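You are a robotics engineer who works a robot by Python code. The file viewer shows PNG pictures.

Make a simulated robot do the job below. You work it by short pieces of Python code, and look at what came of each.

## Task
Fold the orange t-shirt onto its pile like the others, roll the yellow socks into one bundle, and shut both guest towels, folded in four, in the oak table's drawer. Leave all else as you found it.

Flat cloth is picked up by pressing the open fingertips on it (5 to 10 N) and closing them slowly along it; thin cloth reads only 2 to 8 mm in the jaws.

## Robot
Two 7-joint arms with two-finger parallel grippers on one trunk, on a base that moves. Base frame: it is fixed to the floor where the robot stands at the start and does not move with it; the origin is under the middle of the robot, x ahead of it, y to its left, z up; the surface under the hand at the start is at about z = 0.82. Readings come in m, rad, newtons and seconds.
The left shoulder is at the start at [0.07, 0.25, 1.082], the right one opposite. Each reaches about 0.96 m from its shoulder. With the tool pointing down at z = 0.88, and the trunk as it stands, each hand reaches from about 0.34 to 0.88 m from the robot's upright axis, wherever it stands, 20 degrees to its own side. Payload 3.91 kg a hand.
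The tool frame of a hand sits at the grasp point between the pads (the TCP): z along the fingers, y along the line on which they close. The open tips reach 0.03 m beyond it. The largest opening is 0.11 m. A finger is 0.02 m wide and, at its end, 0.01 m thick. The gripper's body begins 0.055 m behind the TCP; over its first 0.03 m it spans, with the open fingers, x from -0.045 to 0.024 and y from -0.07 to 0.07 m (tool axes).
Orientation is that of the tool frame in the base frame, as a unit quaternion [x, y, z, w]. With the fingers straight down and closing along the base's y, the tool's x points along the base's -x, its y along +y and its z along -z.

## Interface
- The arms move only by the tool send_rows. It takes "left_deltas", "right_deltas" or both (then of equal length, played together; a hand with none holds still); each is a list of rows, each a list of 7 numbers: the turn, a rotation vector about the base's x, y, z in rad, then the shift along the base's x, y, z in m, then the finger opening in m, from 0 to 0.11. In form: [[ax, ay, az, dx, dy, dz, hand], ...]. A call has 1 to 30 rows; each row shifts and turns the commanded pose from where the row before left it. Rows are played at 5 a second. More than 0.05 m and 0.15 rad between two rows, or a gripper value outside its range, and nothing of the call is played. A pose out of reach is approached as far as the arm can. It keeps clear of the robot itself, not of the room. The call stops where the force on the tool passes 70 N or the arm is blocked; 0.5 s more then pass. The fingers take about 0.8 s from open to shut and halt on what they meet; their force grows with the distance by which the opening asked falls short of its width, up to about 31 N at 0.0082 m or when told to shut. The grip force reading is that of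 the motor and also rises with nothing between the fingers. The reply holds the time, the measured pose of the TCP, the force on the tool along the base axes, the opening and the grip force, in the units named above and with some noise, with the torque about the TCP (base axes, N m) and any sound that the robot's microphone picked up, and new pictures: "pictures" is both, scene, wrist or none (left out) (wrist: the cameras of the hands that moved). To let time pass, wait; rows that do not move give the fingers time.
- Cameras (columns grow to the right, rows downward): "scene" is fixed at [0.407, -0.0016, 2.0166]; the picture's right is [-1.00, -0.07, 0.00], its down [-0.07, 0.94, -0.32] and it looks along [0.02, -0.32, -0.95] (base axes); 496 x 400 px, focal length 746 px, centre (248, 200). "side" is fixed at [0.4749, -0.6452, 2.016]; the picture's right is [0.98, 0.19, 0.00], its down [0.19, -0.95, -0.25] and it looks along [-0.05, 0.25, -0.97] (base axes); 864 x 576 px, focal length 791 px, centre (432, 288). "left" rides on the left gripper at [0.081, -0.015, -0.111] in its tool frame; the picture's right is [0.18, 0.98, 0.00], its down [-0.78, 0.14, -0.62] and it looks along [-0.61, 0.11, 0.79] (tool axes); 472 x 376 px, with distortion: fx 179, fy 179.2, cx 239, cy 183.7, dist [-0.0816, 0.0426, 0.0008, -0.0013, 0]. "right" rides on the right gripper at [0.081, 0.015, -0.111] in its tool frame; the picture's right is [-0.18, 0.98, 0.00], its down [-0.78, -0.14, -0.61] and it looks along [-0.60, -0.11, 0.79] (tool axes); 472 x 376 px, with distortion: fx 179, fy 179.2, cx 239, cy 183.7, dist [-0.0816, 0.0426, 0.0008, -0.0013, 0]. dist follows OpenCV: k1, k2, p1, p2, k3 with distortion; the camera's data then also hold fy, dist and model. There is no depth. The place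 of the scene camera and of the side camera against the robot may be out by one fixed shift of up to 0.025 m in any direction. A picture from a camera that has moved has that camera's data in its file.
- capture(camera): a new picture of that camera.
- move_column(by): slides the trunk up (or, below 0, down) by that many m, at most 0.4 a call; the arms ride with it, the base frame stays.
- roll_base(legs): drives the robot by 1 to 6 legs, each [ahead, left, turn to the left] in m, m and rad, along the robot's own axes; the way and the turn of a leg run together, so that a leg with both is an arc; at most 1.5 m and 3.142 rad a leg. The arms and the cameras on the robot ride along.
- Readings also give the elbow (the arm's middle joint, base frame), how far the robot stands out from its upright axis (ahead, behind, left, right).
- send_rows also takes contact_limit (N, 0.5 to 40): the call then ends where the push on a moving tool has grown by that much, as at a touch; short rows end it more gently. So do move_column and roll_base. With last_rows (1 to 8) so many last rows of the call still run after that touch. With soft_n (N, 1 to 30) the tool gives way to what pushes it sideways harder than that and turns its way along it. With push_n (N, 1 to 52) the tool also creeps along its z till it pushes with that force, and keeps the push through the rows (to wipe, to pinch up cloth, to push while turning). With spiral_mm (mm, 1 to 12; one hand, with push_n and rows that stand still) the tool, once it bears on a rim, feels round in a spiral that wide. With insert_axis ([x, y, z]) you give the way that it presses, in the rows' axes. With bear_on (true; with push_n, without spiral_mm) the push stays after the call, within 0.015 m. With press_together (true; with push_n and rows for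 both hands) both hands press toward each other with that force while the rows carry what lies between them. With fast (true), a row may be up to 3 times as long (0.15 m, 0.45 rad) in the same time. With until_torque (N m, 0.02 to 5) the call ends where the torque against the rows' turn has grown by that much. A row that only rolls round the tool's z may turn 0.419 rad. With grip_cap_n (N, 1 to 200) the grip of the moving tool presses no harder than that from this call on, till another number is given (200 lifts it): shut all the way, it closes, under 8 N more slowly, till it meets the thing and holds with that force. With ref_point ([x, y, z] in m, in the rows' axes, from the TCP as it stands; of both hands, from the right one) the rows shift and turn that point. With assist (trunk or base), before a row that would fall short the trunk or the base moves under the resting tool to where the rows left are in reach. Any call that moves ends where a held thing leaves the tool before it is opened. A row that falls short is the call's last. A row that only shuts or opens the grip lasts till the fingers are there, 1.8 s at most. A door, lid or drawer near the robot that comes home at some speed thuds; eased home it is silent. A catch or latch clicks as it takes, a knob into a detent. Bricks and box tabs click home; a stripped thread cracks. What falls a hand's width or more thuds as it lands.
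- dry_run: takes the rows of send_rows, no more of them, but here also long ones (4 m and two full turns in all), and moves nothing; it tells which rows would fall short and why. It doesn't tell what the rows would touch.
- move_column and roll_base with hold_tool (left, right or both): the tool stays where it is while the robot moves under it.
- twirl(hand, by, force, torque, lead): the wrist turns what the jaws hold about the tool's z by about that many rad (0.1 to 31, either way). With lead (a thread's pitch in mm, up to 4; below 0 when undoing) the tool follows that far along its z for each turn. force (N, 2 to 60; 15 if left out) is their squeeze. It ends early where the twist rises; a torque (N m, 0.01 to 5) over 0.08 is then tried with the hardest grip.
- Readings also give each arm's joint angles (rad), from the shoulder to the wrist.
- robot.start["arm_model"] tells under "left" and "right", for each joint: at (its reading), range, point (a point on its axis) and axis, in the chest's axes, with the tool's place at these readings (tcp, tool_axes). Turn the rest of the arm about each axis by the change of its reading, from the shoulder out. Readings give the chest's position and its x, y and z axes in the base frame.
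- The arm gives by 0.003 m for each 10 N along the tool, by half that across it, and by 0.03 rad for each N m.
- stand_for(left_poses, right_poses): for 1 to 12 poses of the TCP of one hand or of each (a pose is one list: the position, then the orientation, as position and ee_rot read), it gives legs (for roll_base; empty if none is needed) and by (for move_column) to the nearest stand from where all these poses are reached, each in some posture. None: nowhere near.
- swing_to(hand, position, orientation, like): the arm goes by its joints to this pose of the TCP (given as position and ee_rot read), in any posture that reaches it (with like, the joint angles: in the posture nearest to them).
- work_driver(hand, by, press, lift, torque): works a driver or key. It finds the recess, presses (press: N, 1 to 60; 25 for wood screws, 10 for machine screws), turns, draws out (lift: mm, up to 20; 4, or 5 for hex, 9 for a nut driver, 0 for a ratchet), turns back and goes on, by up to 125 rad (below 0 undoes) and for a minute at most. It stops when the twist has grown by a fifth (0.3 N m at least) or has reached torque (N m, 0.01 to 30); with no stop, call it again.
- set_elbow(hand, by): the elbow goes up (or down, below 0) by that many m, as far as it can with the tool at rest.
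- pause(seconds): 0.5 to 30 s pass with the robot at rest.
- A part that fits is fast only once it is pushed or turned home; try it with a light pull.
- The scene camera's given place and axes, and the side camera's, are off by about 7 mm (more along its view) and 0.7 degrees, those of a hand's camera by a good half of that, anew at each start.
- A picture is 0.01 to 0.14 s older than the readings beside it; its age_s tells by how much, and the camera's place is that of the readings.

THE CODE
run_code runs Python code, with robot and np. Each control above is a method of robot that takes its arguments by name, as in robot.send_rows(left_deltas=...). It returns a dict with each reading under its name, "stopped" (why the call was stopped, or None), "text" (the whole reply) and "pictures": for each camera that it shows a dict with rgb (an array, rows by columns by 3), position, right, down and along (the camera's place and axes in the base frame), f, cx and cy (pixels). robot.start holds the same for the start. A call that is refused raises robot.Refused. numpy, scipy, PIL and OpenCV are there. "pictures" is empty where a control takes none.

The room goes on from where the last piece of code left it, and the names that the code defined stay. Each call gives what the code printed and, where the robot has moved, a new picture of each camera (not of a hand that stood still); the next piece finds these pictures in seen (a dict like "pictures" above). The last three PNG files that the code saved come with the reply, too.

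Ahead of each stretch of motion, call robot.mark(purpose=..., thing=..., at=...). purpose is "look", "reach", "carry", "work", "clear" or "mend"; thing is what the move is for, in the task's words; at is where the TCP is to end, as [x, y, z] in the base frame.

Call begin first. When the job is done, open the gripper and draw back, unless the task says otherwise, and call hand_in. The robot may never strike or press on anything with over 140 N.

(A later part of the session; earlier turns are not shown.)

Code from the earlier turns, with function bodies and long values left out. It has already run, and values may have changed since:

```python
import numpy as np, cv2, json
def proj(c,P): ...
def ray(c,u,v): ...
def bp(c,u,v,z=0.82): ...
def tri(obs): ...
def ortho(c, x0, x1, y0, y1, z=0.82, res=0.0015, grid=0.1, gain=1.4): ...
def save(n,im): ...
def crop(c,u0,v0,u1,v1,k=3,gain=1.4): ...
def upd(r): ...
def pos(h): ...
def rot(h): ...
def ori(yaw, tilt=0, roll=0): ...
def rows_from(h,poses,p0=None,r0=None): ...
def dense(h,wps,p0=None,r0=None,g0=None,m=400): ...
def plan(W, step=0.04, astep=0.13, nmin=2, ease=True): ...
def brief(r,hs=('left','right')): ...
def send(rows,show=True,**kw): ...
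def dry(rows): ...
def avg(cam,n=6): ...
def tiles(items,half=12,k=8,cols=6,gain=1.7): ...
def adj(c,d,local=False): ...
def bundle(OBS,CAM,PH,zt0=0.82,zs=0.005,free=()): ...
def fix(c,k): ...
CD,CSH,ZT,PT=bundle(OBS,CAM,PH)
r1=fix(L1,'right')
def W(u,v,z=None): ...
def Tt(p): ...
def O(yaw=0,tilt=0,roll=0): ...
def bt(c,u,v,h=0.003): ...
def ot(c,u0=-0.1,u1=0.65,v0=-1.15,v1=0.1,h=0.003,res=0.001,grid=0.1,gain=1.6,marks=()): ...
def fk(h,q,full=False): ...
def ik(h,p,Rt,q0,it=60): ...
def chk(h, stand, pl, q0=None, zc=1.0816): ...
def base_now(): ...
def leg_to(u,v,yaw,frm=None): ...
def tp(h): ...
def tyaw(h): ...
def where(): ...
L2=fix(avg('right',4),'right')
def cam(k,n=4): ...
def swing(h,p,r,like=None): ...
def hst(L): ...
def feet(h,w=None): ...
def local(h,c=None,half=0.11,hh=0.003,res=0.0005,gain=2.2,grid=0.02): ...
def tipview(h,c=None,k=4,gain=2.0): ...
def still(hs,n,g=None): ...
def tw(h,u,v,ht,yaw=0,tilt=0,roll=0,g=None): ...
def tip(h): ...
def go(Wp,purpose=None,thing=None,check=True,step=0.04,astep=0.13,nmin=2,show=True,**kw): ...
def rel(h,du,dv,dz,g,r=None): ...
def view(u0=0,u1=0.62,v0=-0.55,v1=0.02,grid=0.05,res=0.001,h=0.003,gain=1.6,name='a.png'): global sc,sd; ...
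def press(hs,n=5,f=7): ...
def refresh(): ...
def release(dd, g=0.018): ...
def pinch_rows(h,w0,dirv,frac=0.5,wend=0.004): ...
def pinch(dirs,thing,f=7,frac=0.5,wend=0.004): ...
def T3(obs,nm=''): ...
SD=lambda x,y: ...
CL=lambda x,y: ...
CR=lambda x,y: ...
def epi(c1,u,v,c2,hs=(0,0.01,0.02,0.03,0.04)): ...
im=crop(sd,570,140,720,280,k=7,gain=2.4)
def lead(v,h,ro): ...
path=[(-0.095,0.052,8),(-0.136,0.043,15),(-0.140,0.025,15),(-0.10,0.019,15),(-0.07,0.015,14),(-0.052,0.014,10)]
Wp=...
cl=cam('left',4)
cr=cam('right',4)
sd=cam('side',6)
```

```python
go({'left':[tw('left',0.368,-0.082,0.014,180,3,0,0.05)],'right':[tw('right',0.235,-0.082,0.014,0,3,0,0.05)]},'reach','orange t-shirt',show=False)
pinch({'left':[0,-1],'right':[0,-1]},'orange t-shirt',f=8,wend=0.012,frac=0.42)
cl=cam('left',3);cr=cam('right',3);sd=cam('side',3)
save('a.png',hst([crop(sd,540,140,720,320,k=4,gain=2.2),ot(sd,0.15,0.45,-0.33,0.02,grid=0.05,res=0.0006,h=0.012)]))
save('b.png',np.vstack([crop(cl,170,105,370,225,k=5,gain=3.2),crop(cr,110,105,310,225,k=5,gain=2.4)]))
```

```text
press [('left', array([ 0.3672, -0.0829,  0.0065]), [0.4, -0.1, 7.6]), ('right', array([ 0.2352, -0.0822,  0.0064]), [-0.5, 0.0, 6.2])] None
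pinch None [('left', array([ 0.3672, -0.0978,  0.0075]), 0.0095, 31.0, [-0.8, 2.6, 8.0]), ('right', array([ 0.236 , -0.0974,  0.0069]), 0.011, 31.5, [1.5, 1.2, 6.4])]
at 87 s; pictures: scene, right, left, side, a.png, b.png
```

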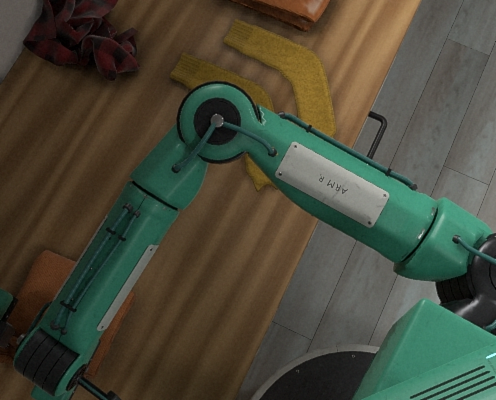

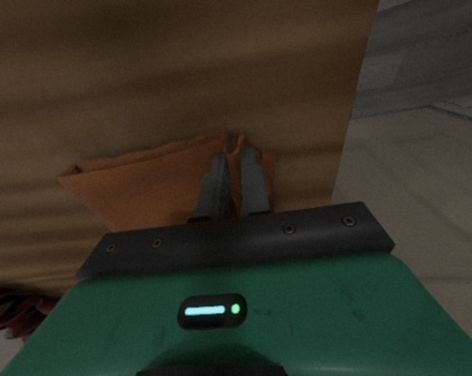

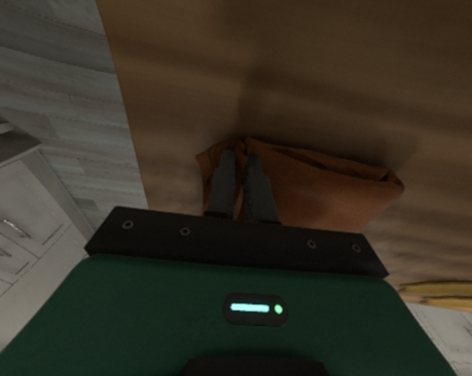

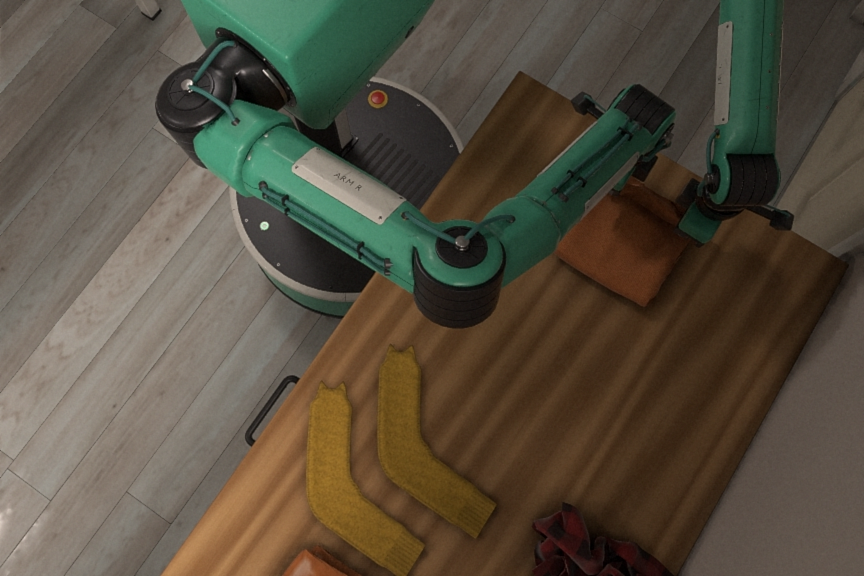

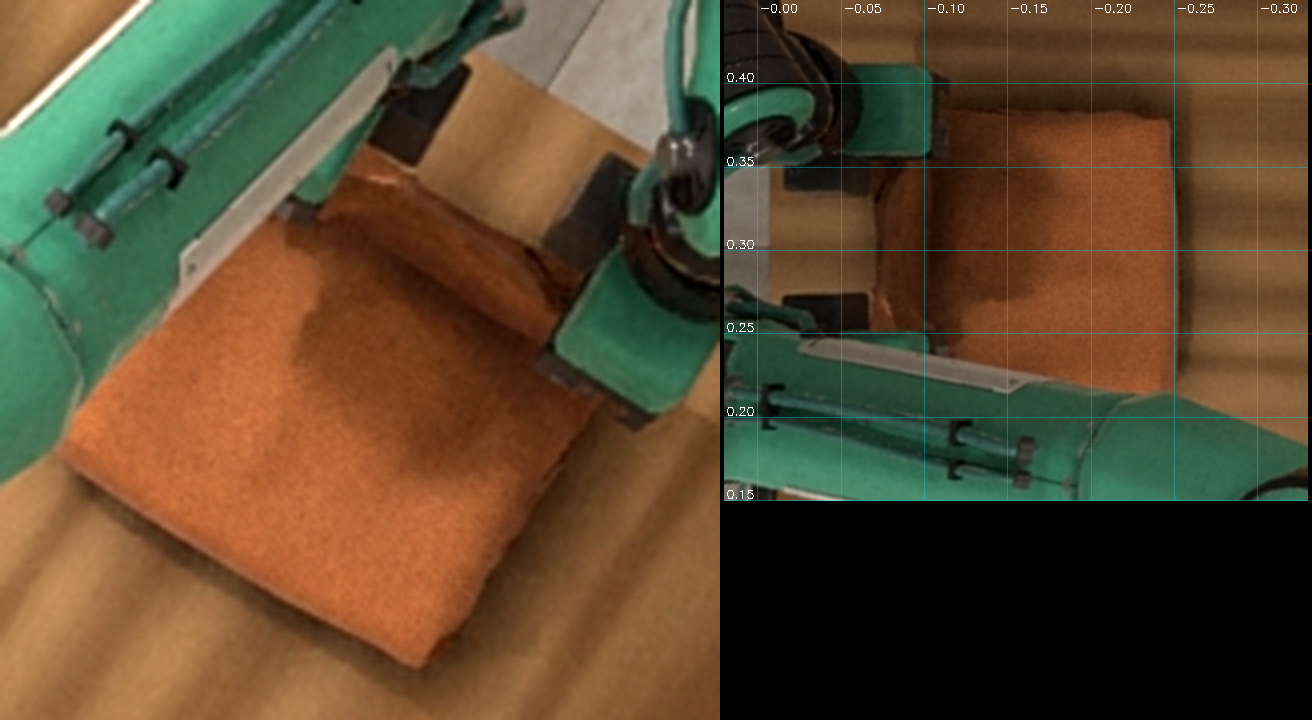

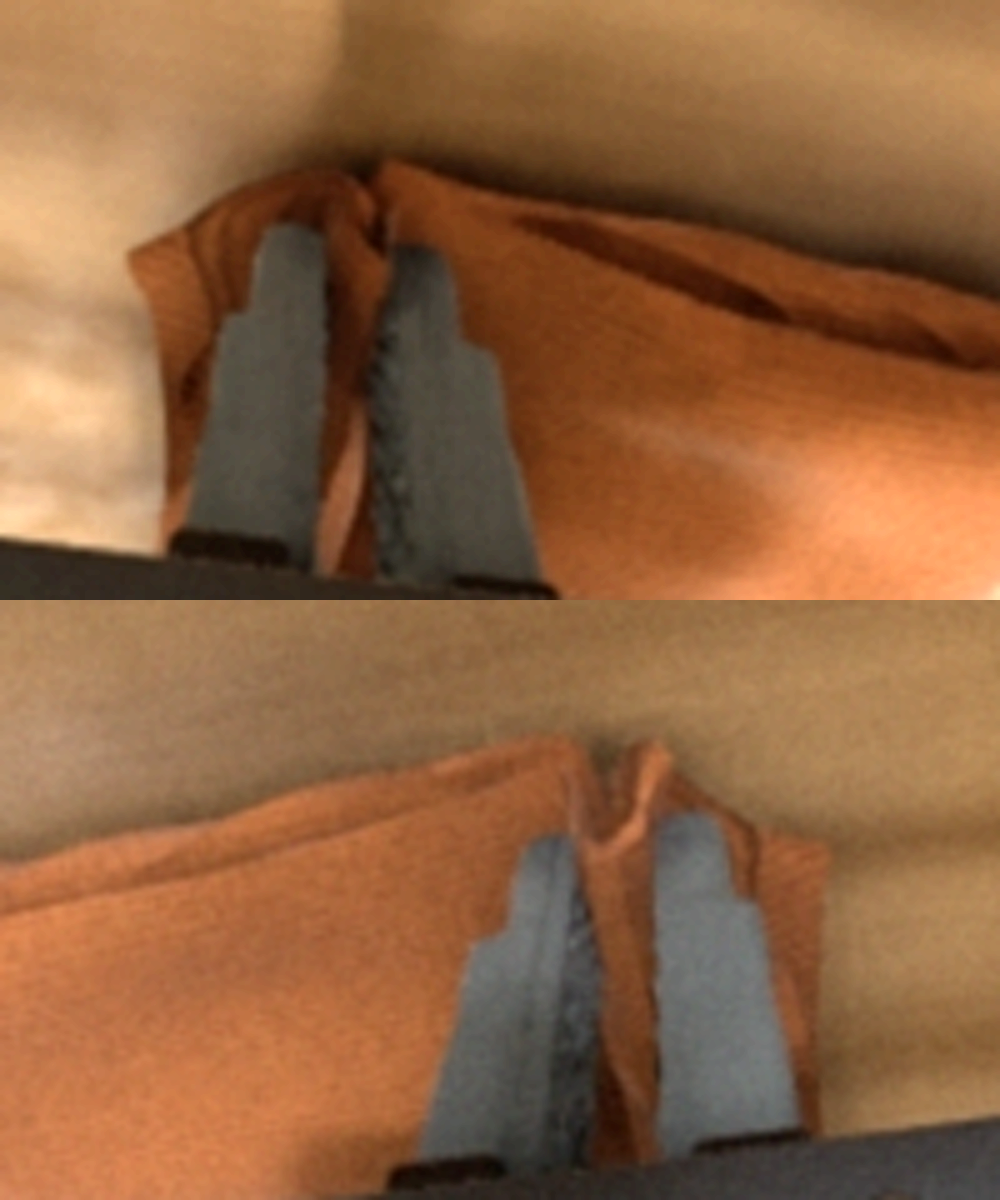

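```python
print('leg in side',Tt(bp(sd,151,15,0.0)).round(2))
print('white table legs r1',[Tt(bp(r1,*uv,0.0)).round(2) for uv in [(80,113),(15,117)]])
print('white table legs L2',[Tt(bp(L2,*uv,0.0)).round(2) for uv in [(154,122),(123,141)]])
path=[(-0.102,0.04),(-0.125,0.095)]
go({'left':[tw('left',0.3675,v,h,180,5,0) for v,h in path],'right':[tw('right',0.2355,v,h,0,5,0) for v,h in path]},'carry','orange t-shirt',step=0.025)
```

```text
leg in side [-1.16  0.02  0.  ]
white table legs r1 [array([-1.18, -1.65,  0.  ]), array([-1.7 , -1.66,  0.  ])]
white table legs L2 [array([-1.18, -1.66,  0.  ]), array([-1.68, -1.65,  0.  ])]
t 88.3 stopped: None
  left p [ 0.7912 -0.17    0.944 ] F [-0.6, 0.2, -0.5] w 0.0091 g 30.2 q [1.963, 0.344, -2.066, 1.367, -1.056, 1.374, 0.953]
  right p [ 0.6634 -0.1194  0.9478] F [0.0, 0.1, -0.1] w 0.011 g 30.9 q [1.904, 0.103, -1.796, 1.644, 1.812, -1.354, 1.395]
  > left joints allow a turn about the tool's z of: [4.014, -2.269]
  > right joints allow a turn about the tool's z of: [2.094, -4.363]
at 89 s; pictures: scene, right, left, side
```

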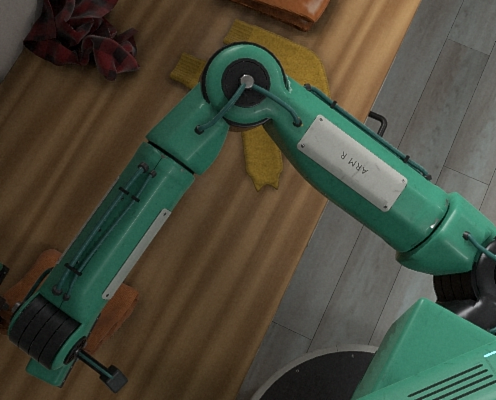

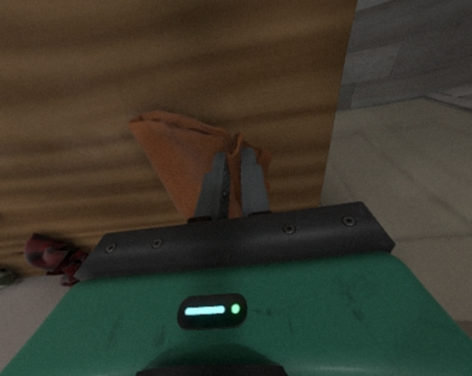

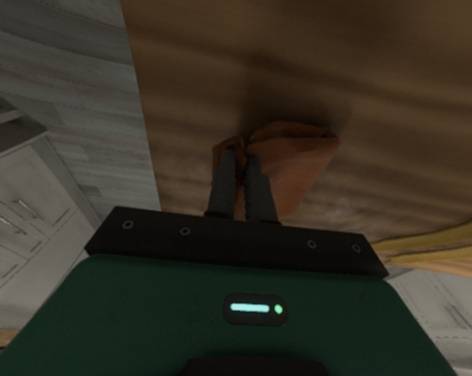

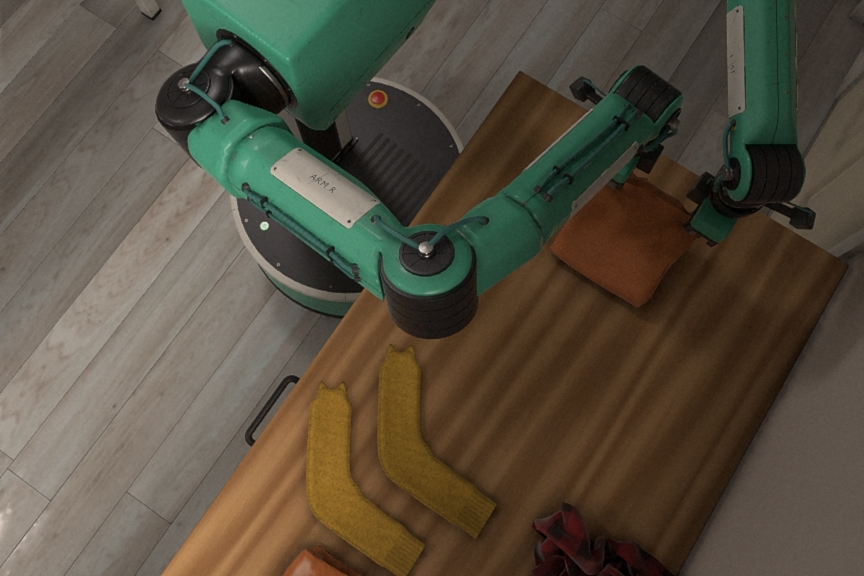

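```python
def pair(u,v,h,phi,sep,tilt=5,ro=0,g=None,yl=180,yr=0):
    d=np.array([np.cos(np.radians(phi)),np.sin(np.radians(phi))])*sep/2
    return tw('left',u+d[0],v+d[1],h,yl+phi,tilt,ro,g),tw('right',u-d[0],v-d[1],h,yr+phi,tilt,-ro,g)
def pairs(L): 
    P=[pair(*a) for a in L];return {'left':[p[0] for p in P],'right':[p[1] for p in P]}
SEP=0.133
Wp=pairs([(0.30,-0.175,0.17,0,SEP),(0.28,-0.21,0.22,22,SEP),(0.25,-0.24,0.24,45,SEP),(0.22,-0.255,0.24,68,SEP),(0.195,-0.26,0.24,90,SEP)])
go(Wp,'carry','orange t-shirt',step=0.035,astep=0.12)
chk('left',(-0.32,-0.80,-4),[(0.315,-0.828,0.89,270,8,-40)]);chk('right',(-0.32,-0.80,-4),[(0.315,-0.96,0.89,90,8,40)]);
```

```text
t 93.8 stopped: None
  left p [ 0.6036 -0.1672  1.0929] F [-0.3, -0.2, -0.3] w 0.0084 g 27.7 q [2.524, 0.269, -2.19, 1.803, -0.654, 1.15, 2.724]
  right p [ 0.5527 -0.2938  1.0953] F [0.0, 0.5, -0.1] w 0.0095 g 27.5 q [1.929, 0.635, -1.466, 1.861, 1.977, -1.702, -0.38]
  > left joints allow a turn about the tool's z of: [6.109, -0.698]
  > right joints allow a turn about the tool's z of: [4.014, -2.618]
l [  0.315  -0.828   0.89  270.      8.    -40.   ] err 0.000 [ 1.65  0.08 -1.95  0.83 -0.69  1.79  2.29] elbow [ 0.16 -0.57  1.11]
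r [ 0.315 -0.96   0.89  90.     8.    40.   ] err 0.000 [ 1.56  0.25 -1.72  0.88  2.15 -1.97 -0.99] elbow [ 0.12 -1.16  1.08]
at 94 s; pictures: scene, right, left, side
```

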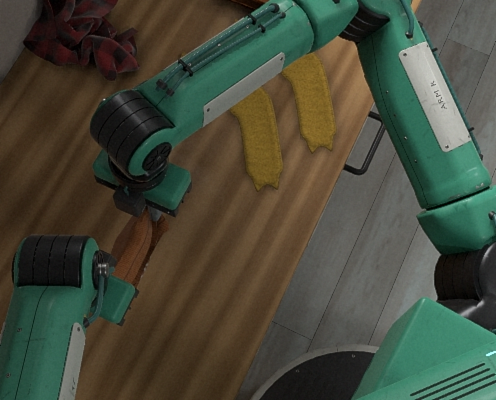

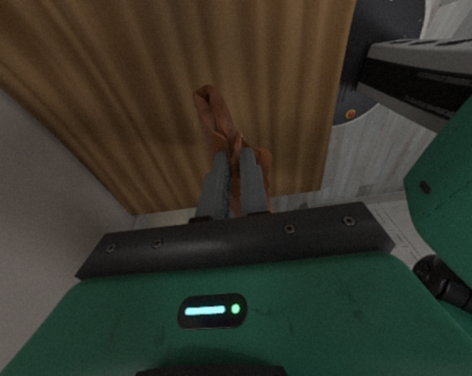

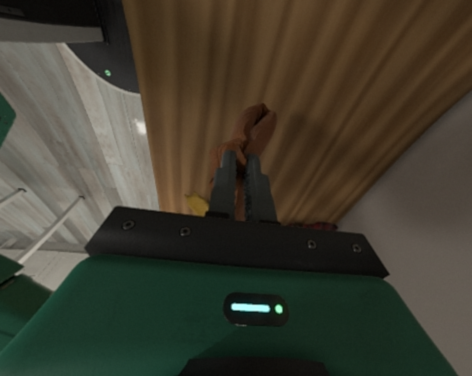

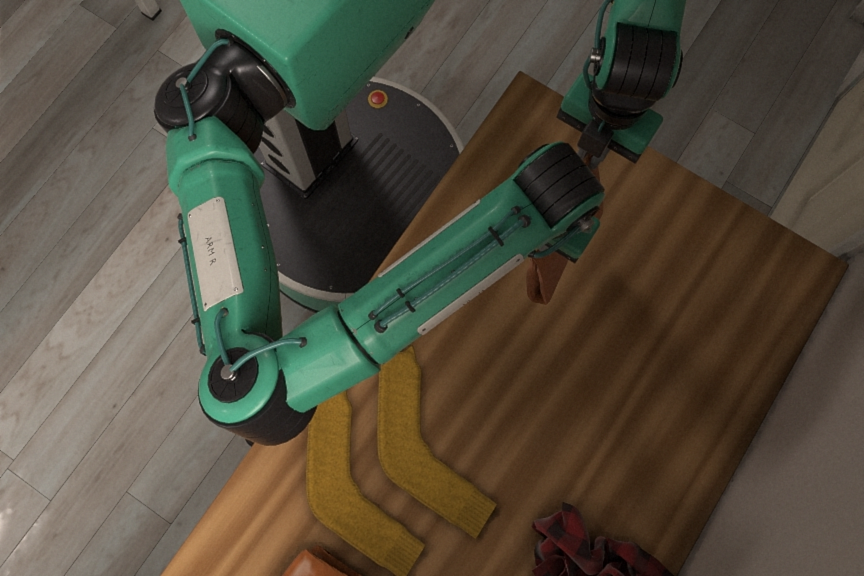

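```python
robot.mark(purpose='carry',thing='orange t-shirt',at=W(0.18,-0.83,1.09).tolist())
r=upd(robot.roll_base(legs=[leg_to(-0.315,-0.80,-4.5)]));brief(r);where()
cl=cam('left',2);cr=cam('right',2)
save('a.png',hst([ot(cl,0.05,0.62,-1.05,-0.7,h=0.03,grid=0.05,res=0.0008),ot(cr,0.05,0.62,-1.05,-0.7,h=0.03,grid=0.05,res=0.0008),ot(r1,0.05,0.62,-1.05,-0.7,h=0.03,grid=0.05,res=0.0008)]))
```

```text
t 98.9 stopped: None
  left p [ 0.3516 -0.7568  1.0929] F [-0.4, -0.3, -0.4] w 0.0084 g 27.5 q [2.524, 0.269, -2.19, 1.803, -0.654, 1.15, 2.723]
  right p [ 0.3032 -0.8845  1.0953] F [-0.2, 0.2, -0.4] w 0.0095 g 27.8 q [1.929, 0.635, -1.466, 1.859, 1.977, -1.702, -0.379]
base [-0.313 -0.818 -4.291] chest z 1.0828
  left uvz [ 0.1792 -0.8336  1.0929] yaw -89 zaxis [ 0.   -0.08 -1.  ] w 0.0084 elbow [ 0.02 -0.5   1.39]
  right uvz [ 0.1815 -0.9701  1.0953] yaw 91 zaxis [-0.01  0.09 -1.  ] w 0.0095 elbow [ 0.03 -1.32  1.2 ]
at 99 s; pictures: scene, right, left, side, a.png
```

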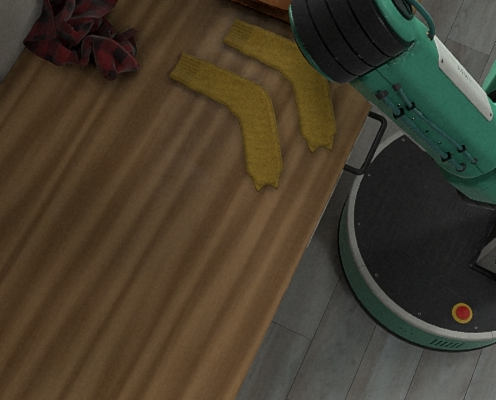

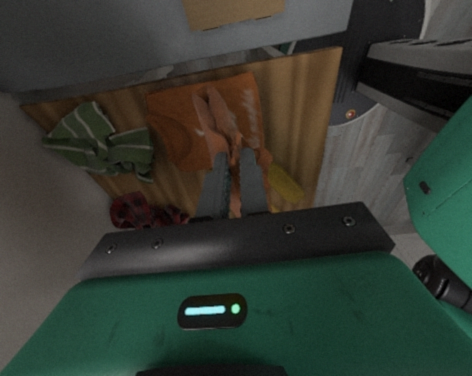

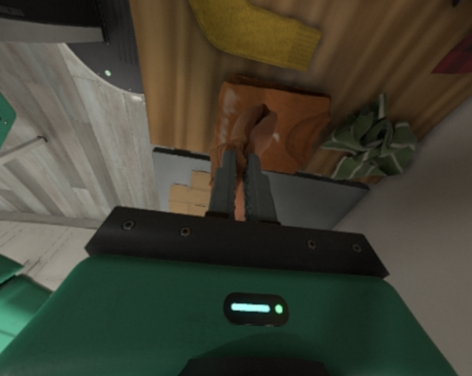

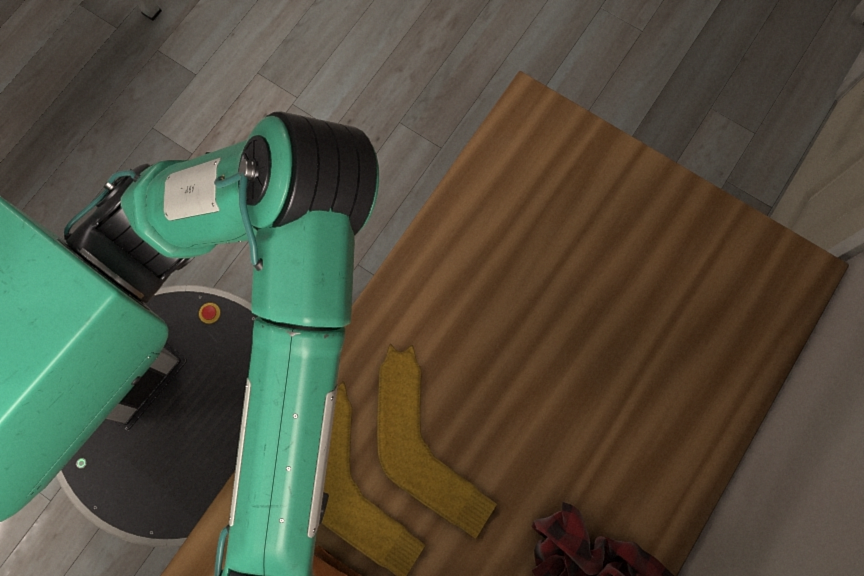

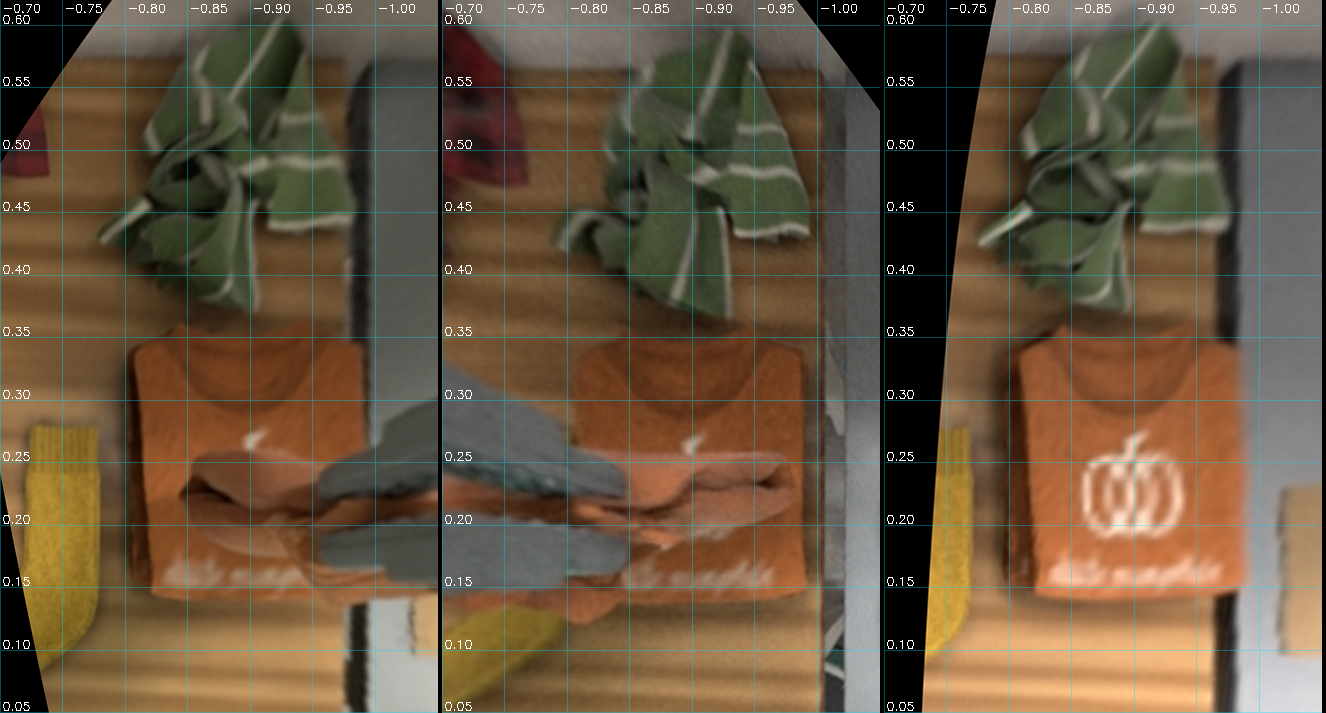

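```python
Wp=pairs([(0.152,-0.90,0.205,90,SEP,5,-14),(0.172,-0.90,0.172,90,SEP,5,-22),(0.222,-0.90,0.14,90,SEP,6,-30)])
go(Wp,'carry','orange t-shirt',step=0.022,astep=0.09)
cl=cam('left',2);cr=cam('right',2)
save('b.png',np.vstack([crop(cl,120,40,370,225,k=4,gain=2.0),crop(cr,110,40,360,225,k=4,gain=2.0)]))
save('a.png',hst([ot(cl,0.05,0.42,-1.05,-0.75,h=0.035,grid=0.05,res=0.0006),ot(cr,0.05,0.42,-1.05,-0.75,h=0.035,grid=0.05,res=0.0006)]))
```

```text
t 101.7 stopped: None
  left p [ 0.407  -0.7742  0.9887] F [-0.4, -0.3, 0.1] w 0.008 g 25.9 q [2.098, 0.232, -2.192, 1.44, -0.471, 1.449, 2.435]
  right p [ 0.355  -0.9037  0.9919] F [-0.7, 0.7, 0.0] w 0.0091 g 27.0 q [1.721, 0.48, -1.604, 1.463, 2.183, -1.852, -0.609]
  > left joints allow a turn about the tool's z of: [5.76, -0.873]
  > right joints allow a turn about the tool's z of: [4.014, -2.443]
at 102 s; pictures: scene, right, left, side, b.png, a.png
```

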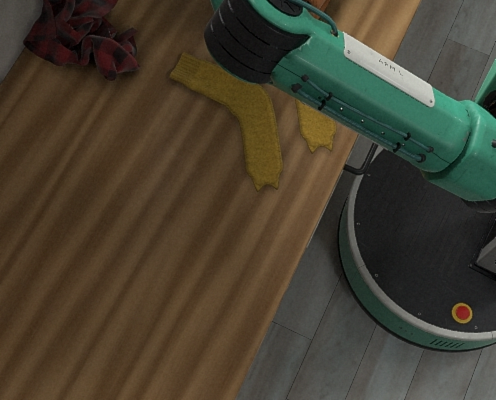

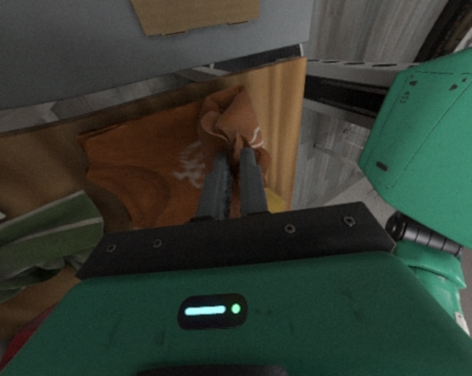

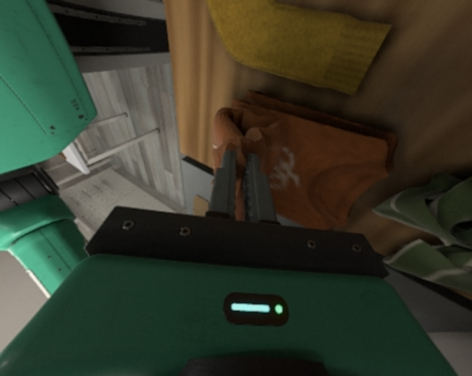

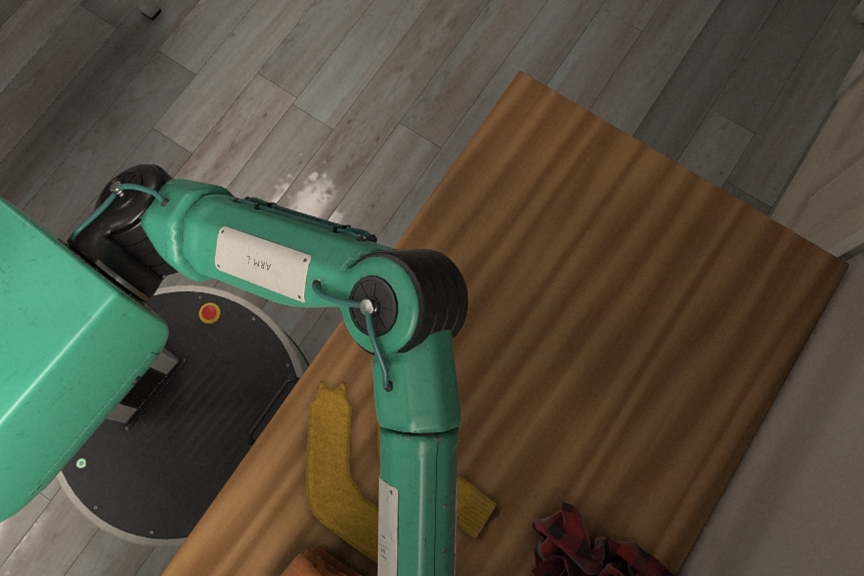

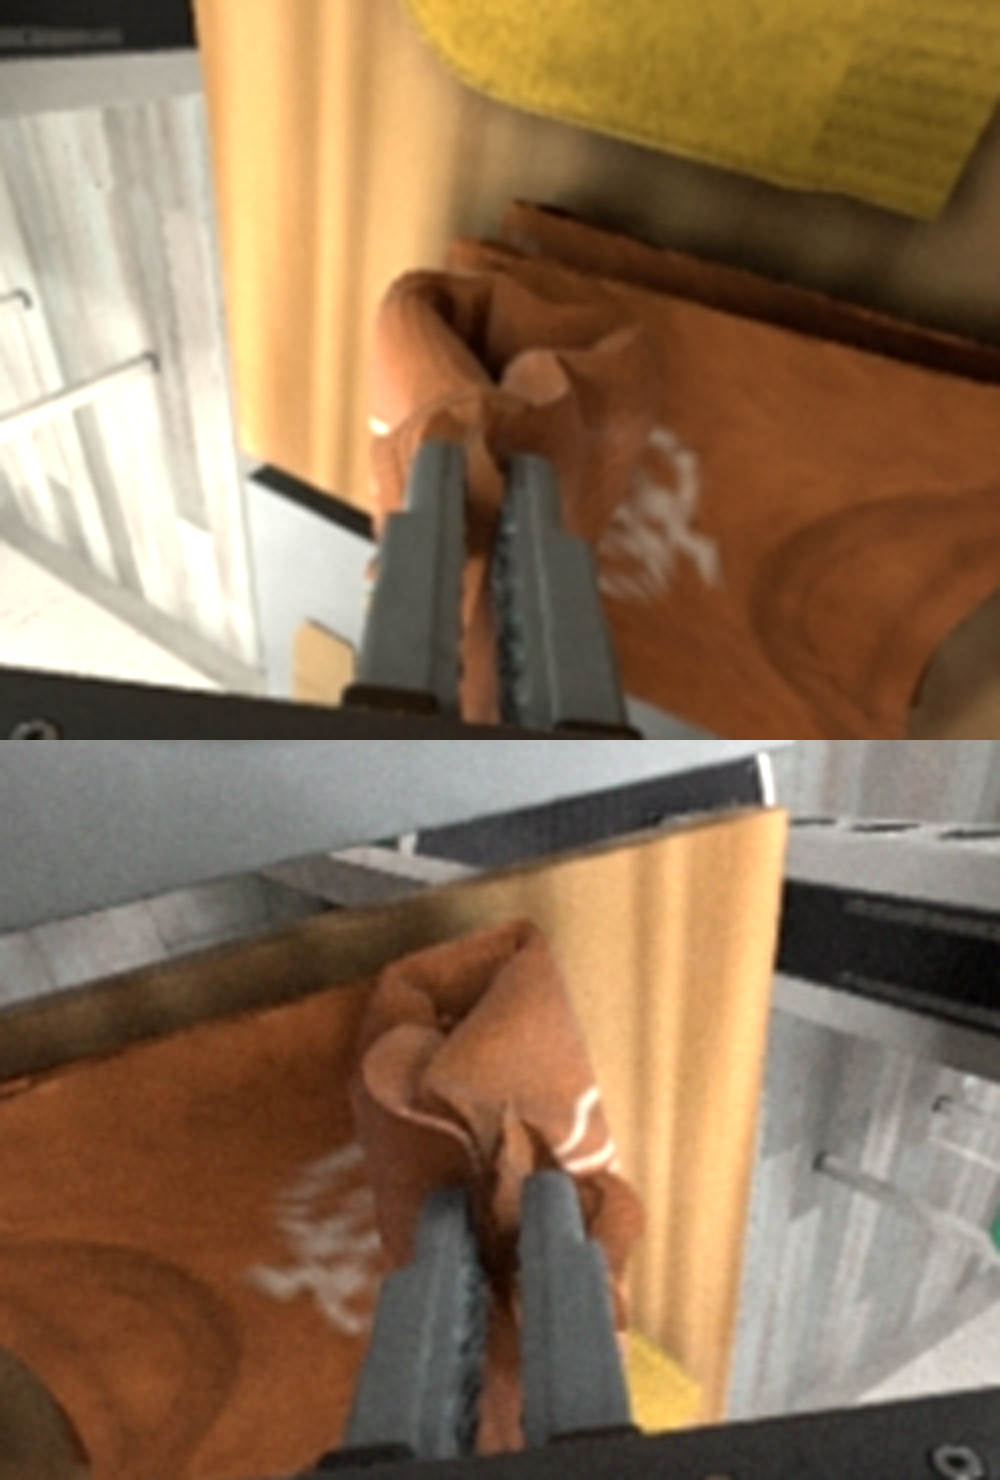

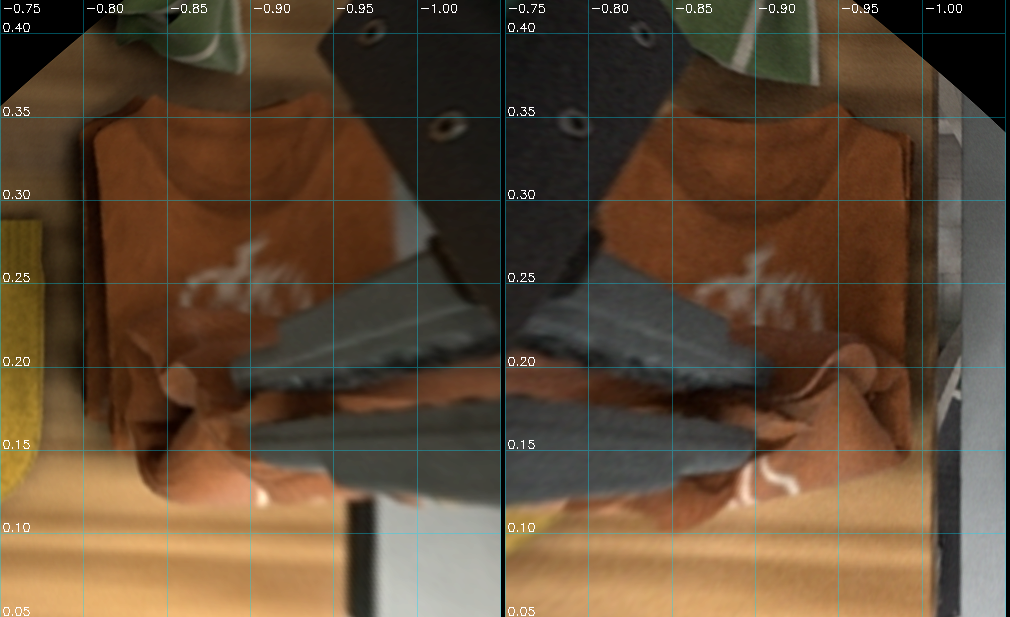

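```python
Wp=pairs([(0.266,-0.901,0.10,90,SEP+0.002,7,-35),(0.294,-0.901,0.056,90,SEP+0.003,7,-38)])
go(Wp,'carry','orange t-shirt',step=0.02,astep=0.09);print(tip('left'),tip('right'))
cl=cam('left',2);cr=cam('right',2)
save('b.png',np.vstack([crop(cl,90,40,370,225,k=3,gain=2.0),crop(cr,110,40,390,225,k=3,gain=2.0)]))
save('a.png',hst([ot(cl,0.05,0.42,-1.05,-0.75,h=0.04,grid=0.05,res=0.0006),ot(cr,0.05,0.42,-1.05,-0.75,h=0.04,grid=0.05,res=0.0006)]))
```

```text
t 103.6 stopped: None
  left p [ 0.4769 -0.802   0.9026] F [-0.2, -0.8, 3.3] w 0.008 g 26.2 q [1.82, 0.11, -2.215, 1.009, -0.469, 1.648, 2.243]
  right p [ 0.4248 -0.9339  0.9073] F [0.2, 2.0, 6.6] w 0.0095 g 27.5 q [1.604, 0.284, -1.719, 1.007, 2.169, -1.934, -0.901]
  > left joints allow a turn about the tool's z of: [5.411, -0.873]
  > right joints allow a turn about the tool's z of: [4.189, -2.094]
[ 0.29374805 -0.83212339  0.05622579] [ 0.29418419 -0.96804983  0.05790951]
at 106 s; pictures: scene, right, left, side, b.png, a.png
```

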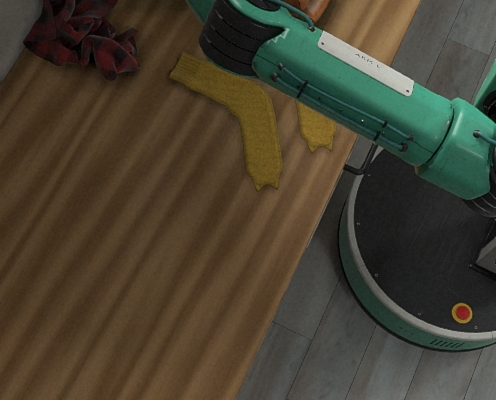

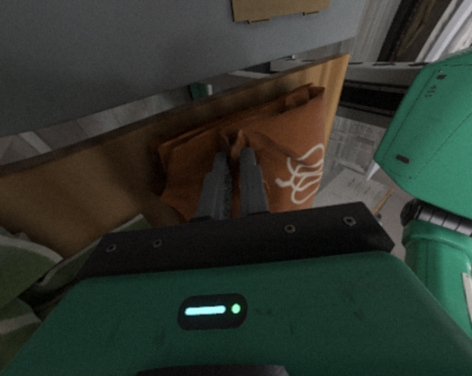

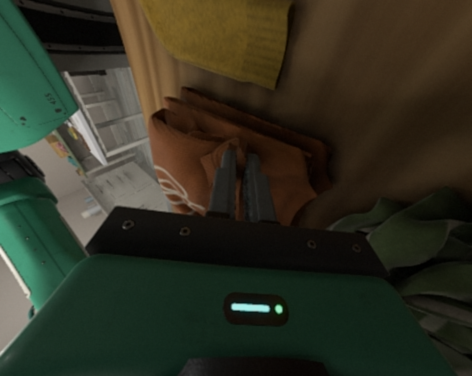

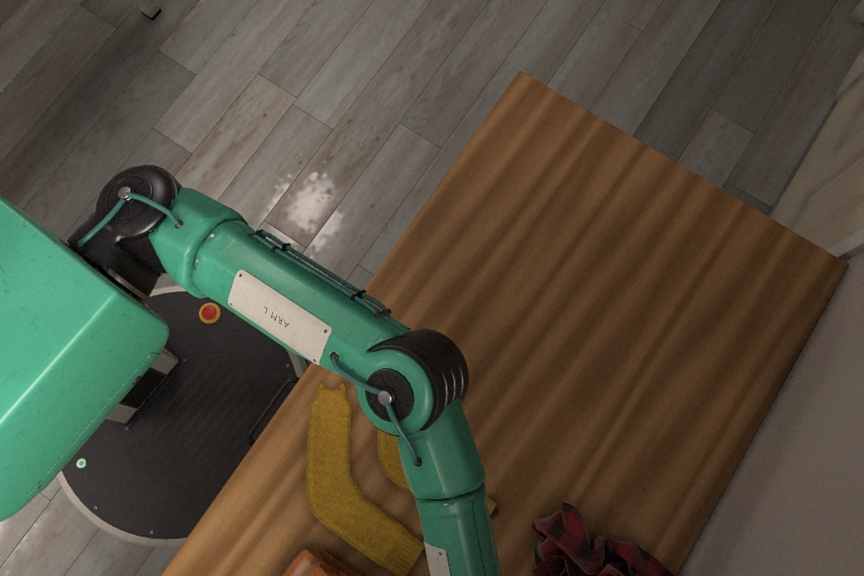

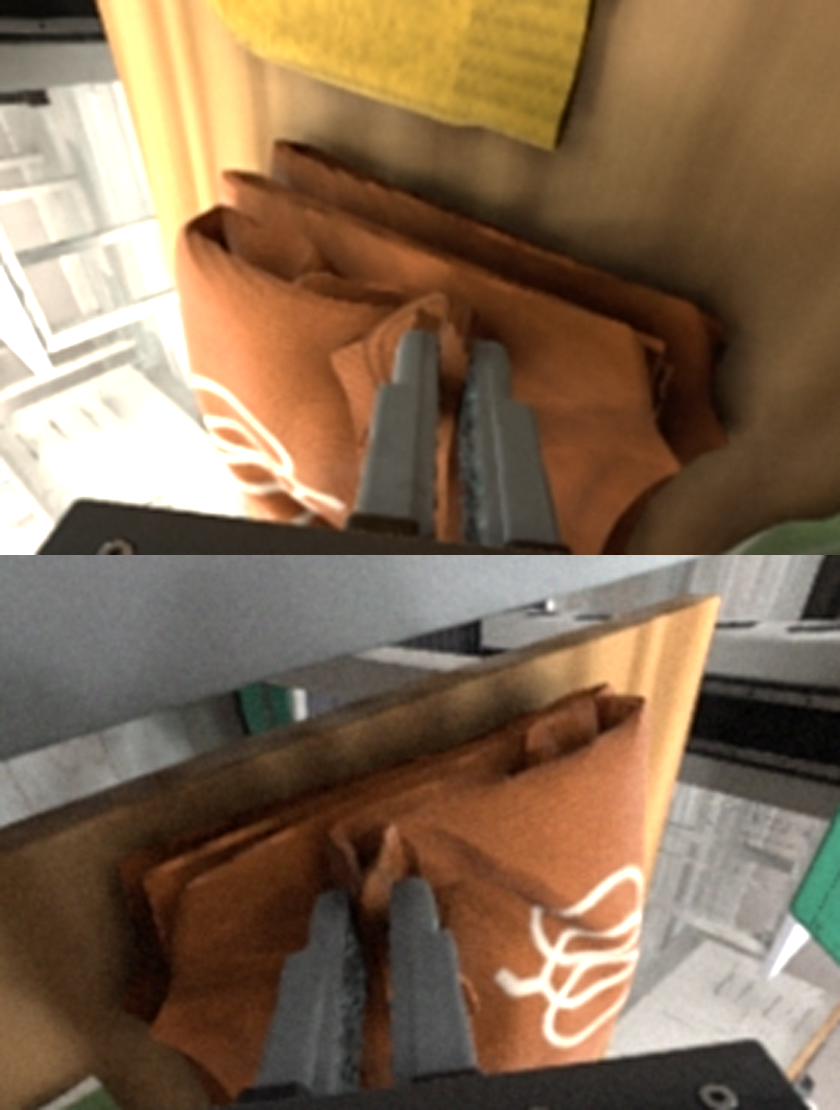

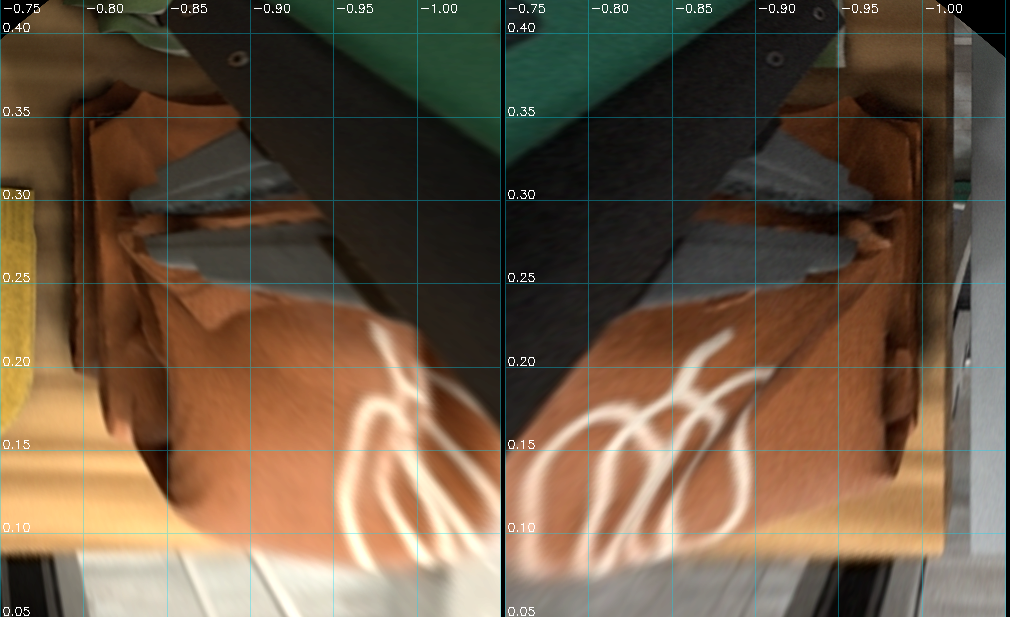

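```python
robot.mark(purpose='clear',thing='orange t-shirt',at=W(0.33,-0.83,0.95).tolist())
release({'left':[-0.002,0,0.008],'right':[-0.002,0,0.009]},g=0.022)
Wp=pairs([(0.325,-0.901,0.074,90,SEP+0.003,7,-30,0.026),(0.335,-0.901,0.105,90,SEP+0.003,6,-15,0.03)])
go(Wp,step=0.018,astep=0.1)
cl=cam('left',3);cr=cam('right',3)
save('b.png',np.vstack([crop(cl,90,40,370,225,k=4,gain=2.0),crop(cr,110,40,390,225,k=4,gain=2.0)]))
save('a.png',hst([ot(cl,0.05,0.42,-1.05,-0.75,h=0.055,grid=0.05,res=0.0006),ot(cr,0.05,0.42,-1.05,-0.75,h=0.055,grid=0.05,res=0.0006)]))
```

```text
released [('left', 0.022, 0.4), ('right', 0.0198, 0.4)]
t 109.8 stopped: None
  left p [ 0.504  -0.8132  0.9563] F [-0.1, 0.1, 0.2] w 0.0308 g 0.0 q [2.016, 0.162, -2.222, 1.199, -0.654, 1.365, 2.339]
  right p [ 0.4522 -0.9474  0.9594] F [-0.4, 0.3, -0.2] w 0.0308 g 0.0 q [1.742, 0.375, -1.705, 1.204, 1.993, -1.684, -0.831]
  > left joints allow a turn about the tool's z of: [5.585, -0.873]
  > right joints allow a turn about the tool's z of: [4.189, -2.094]
at 110 s; pictures: scene, right, left, side, b.png, a.png
```

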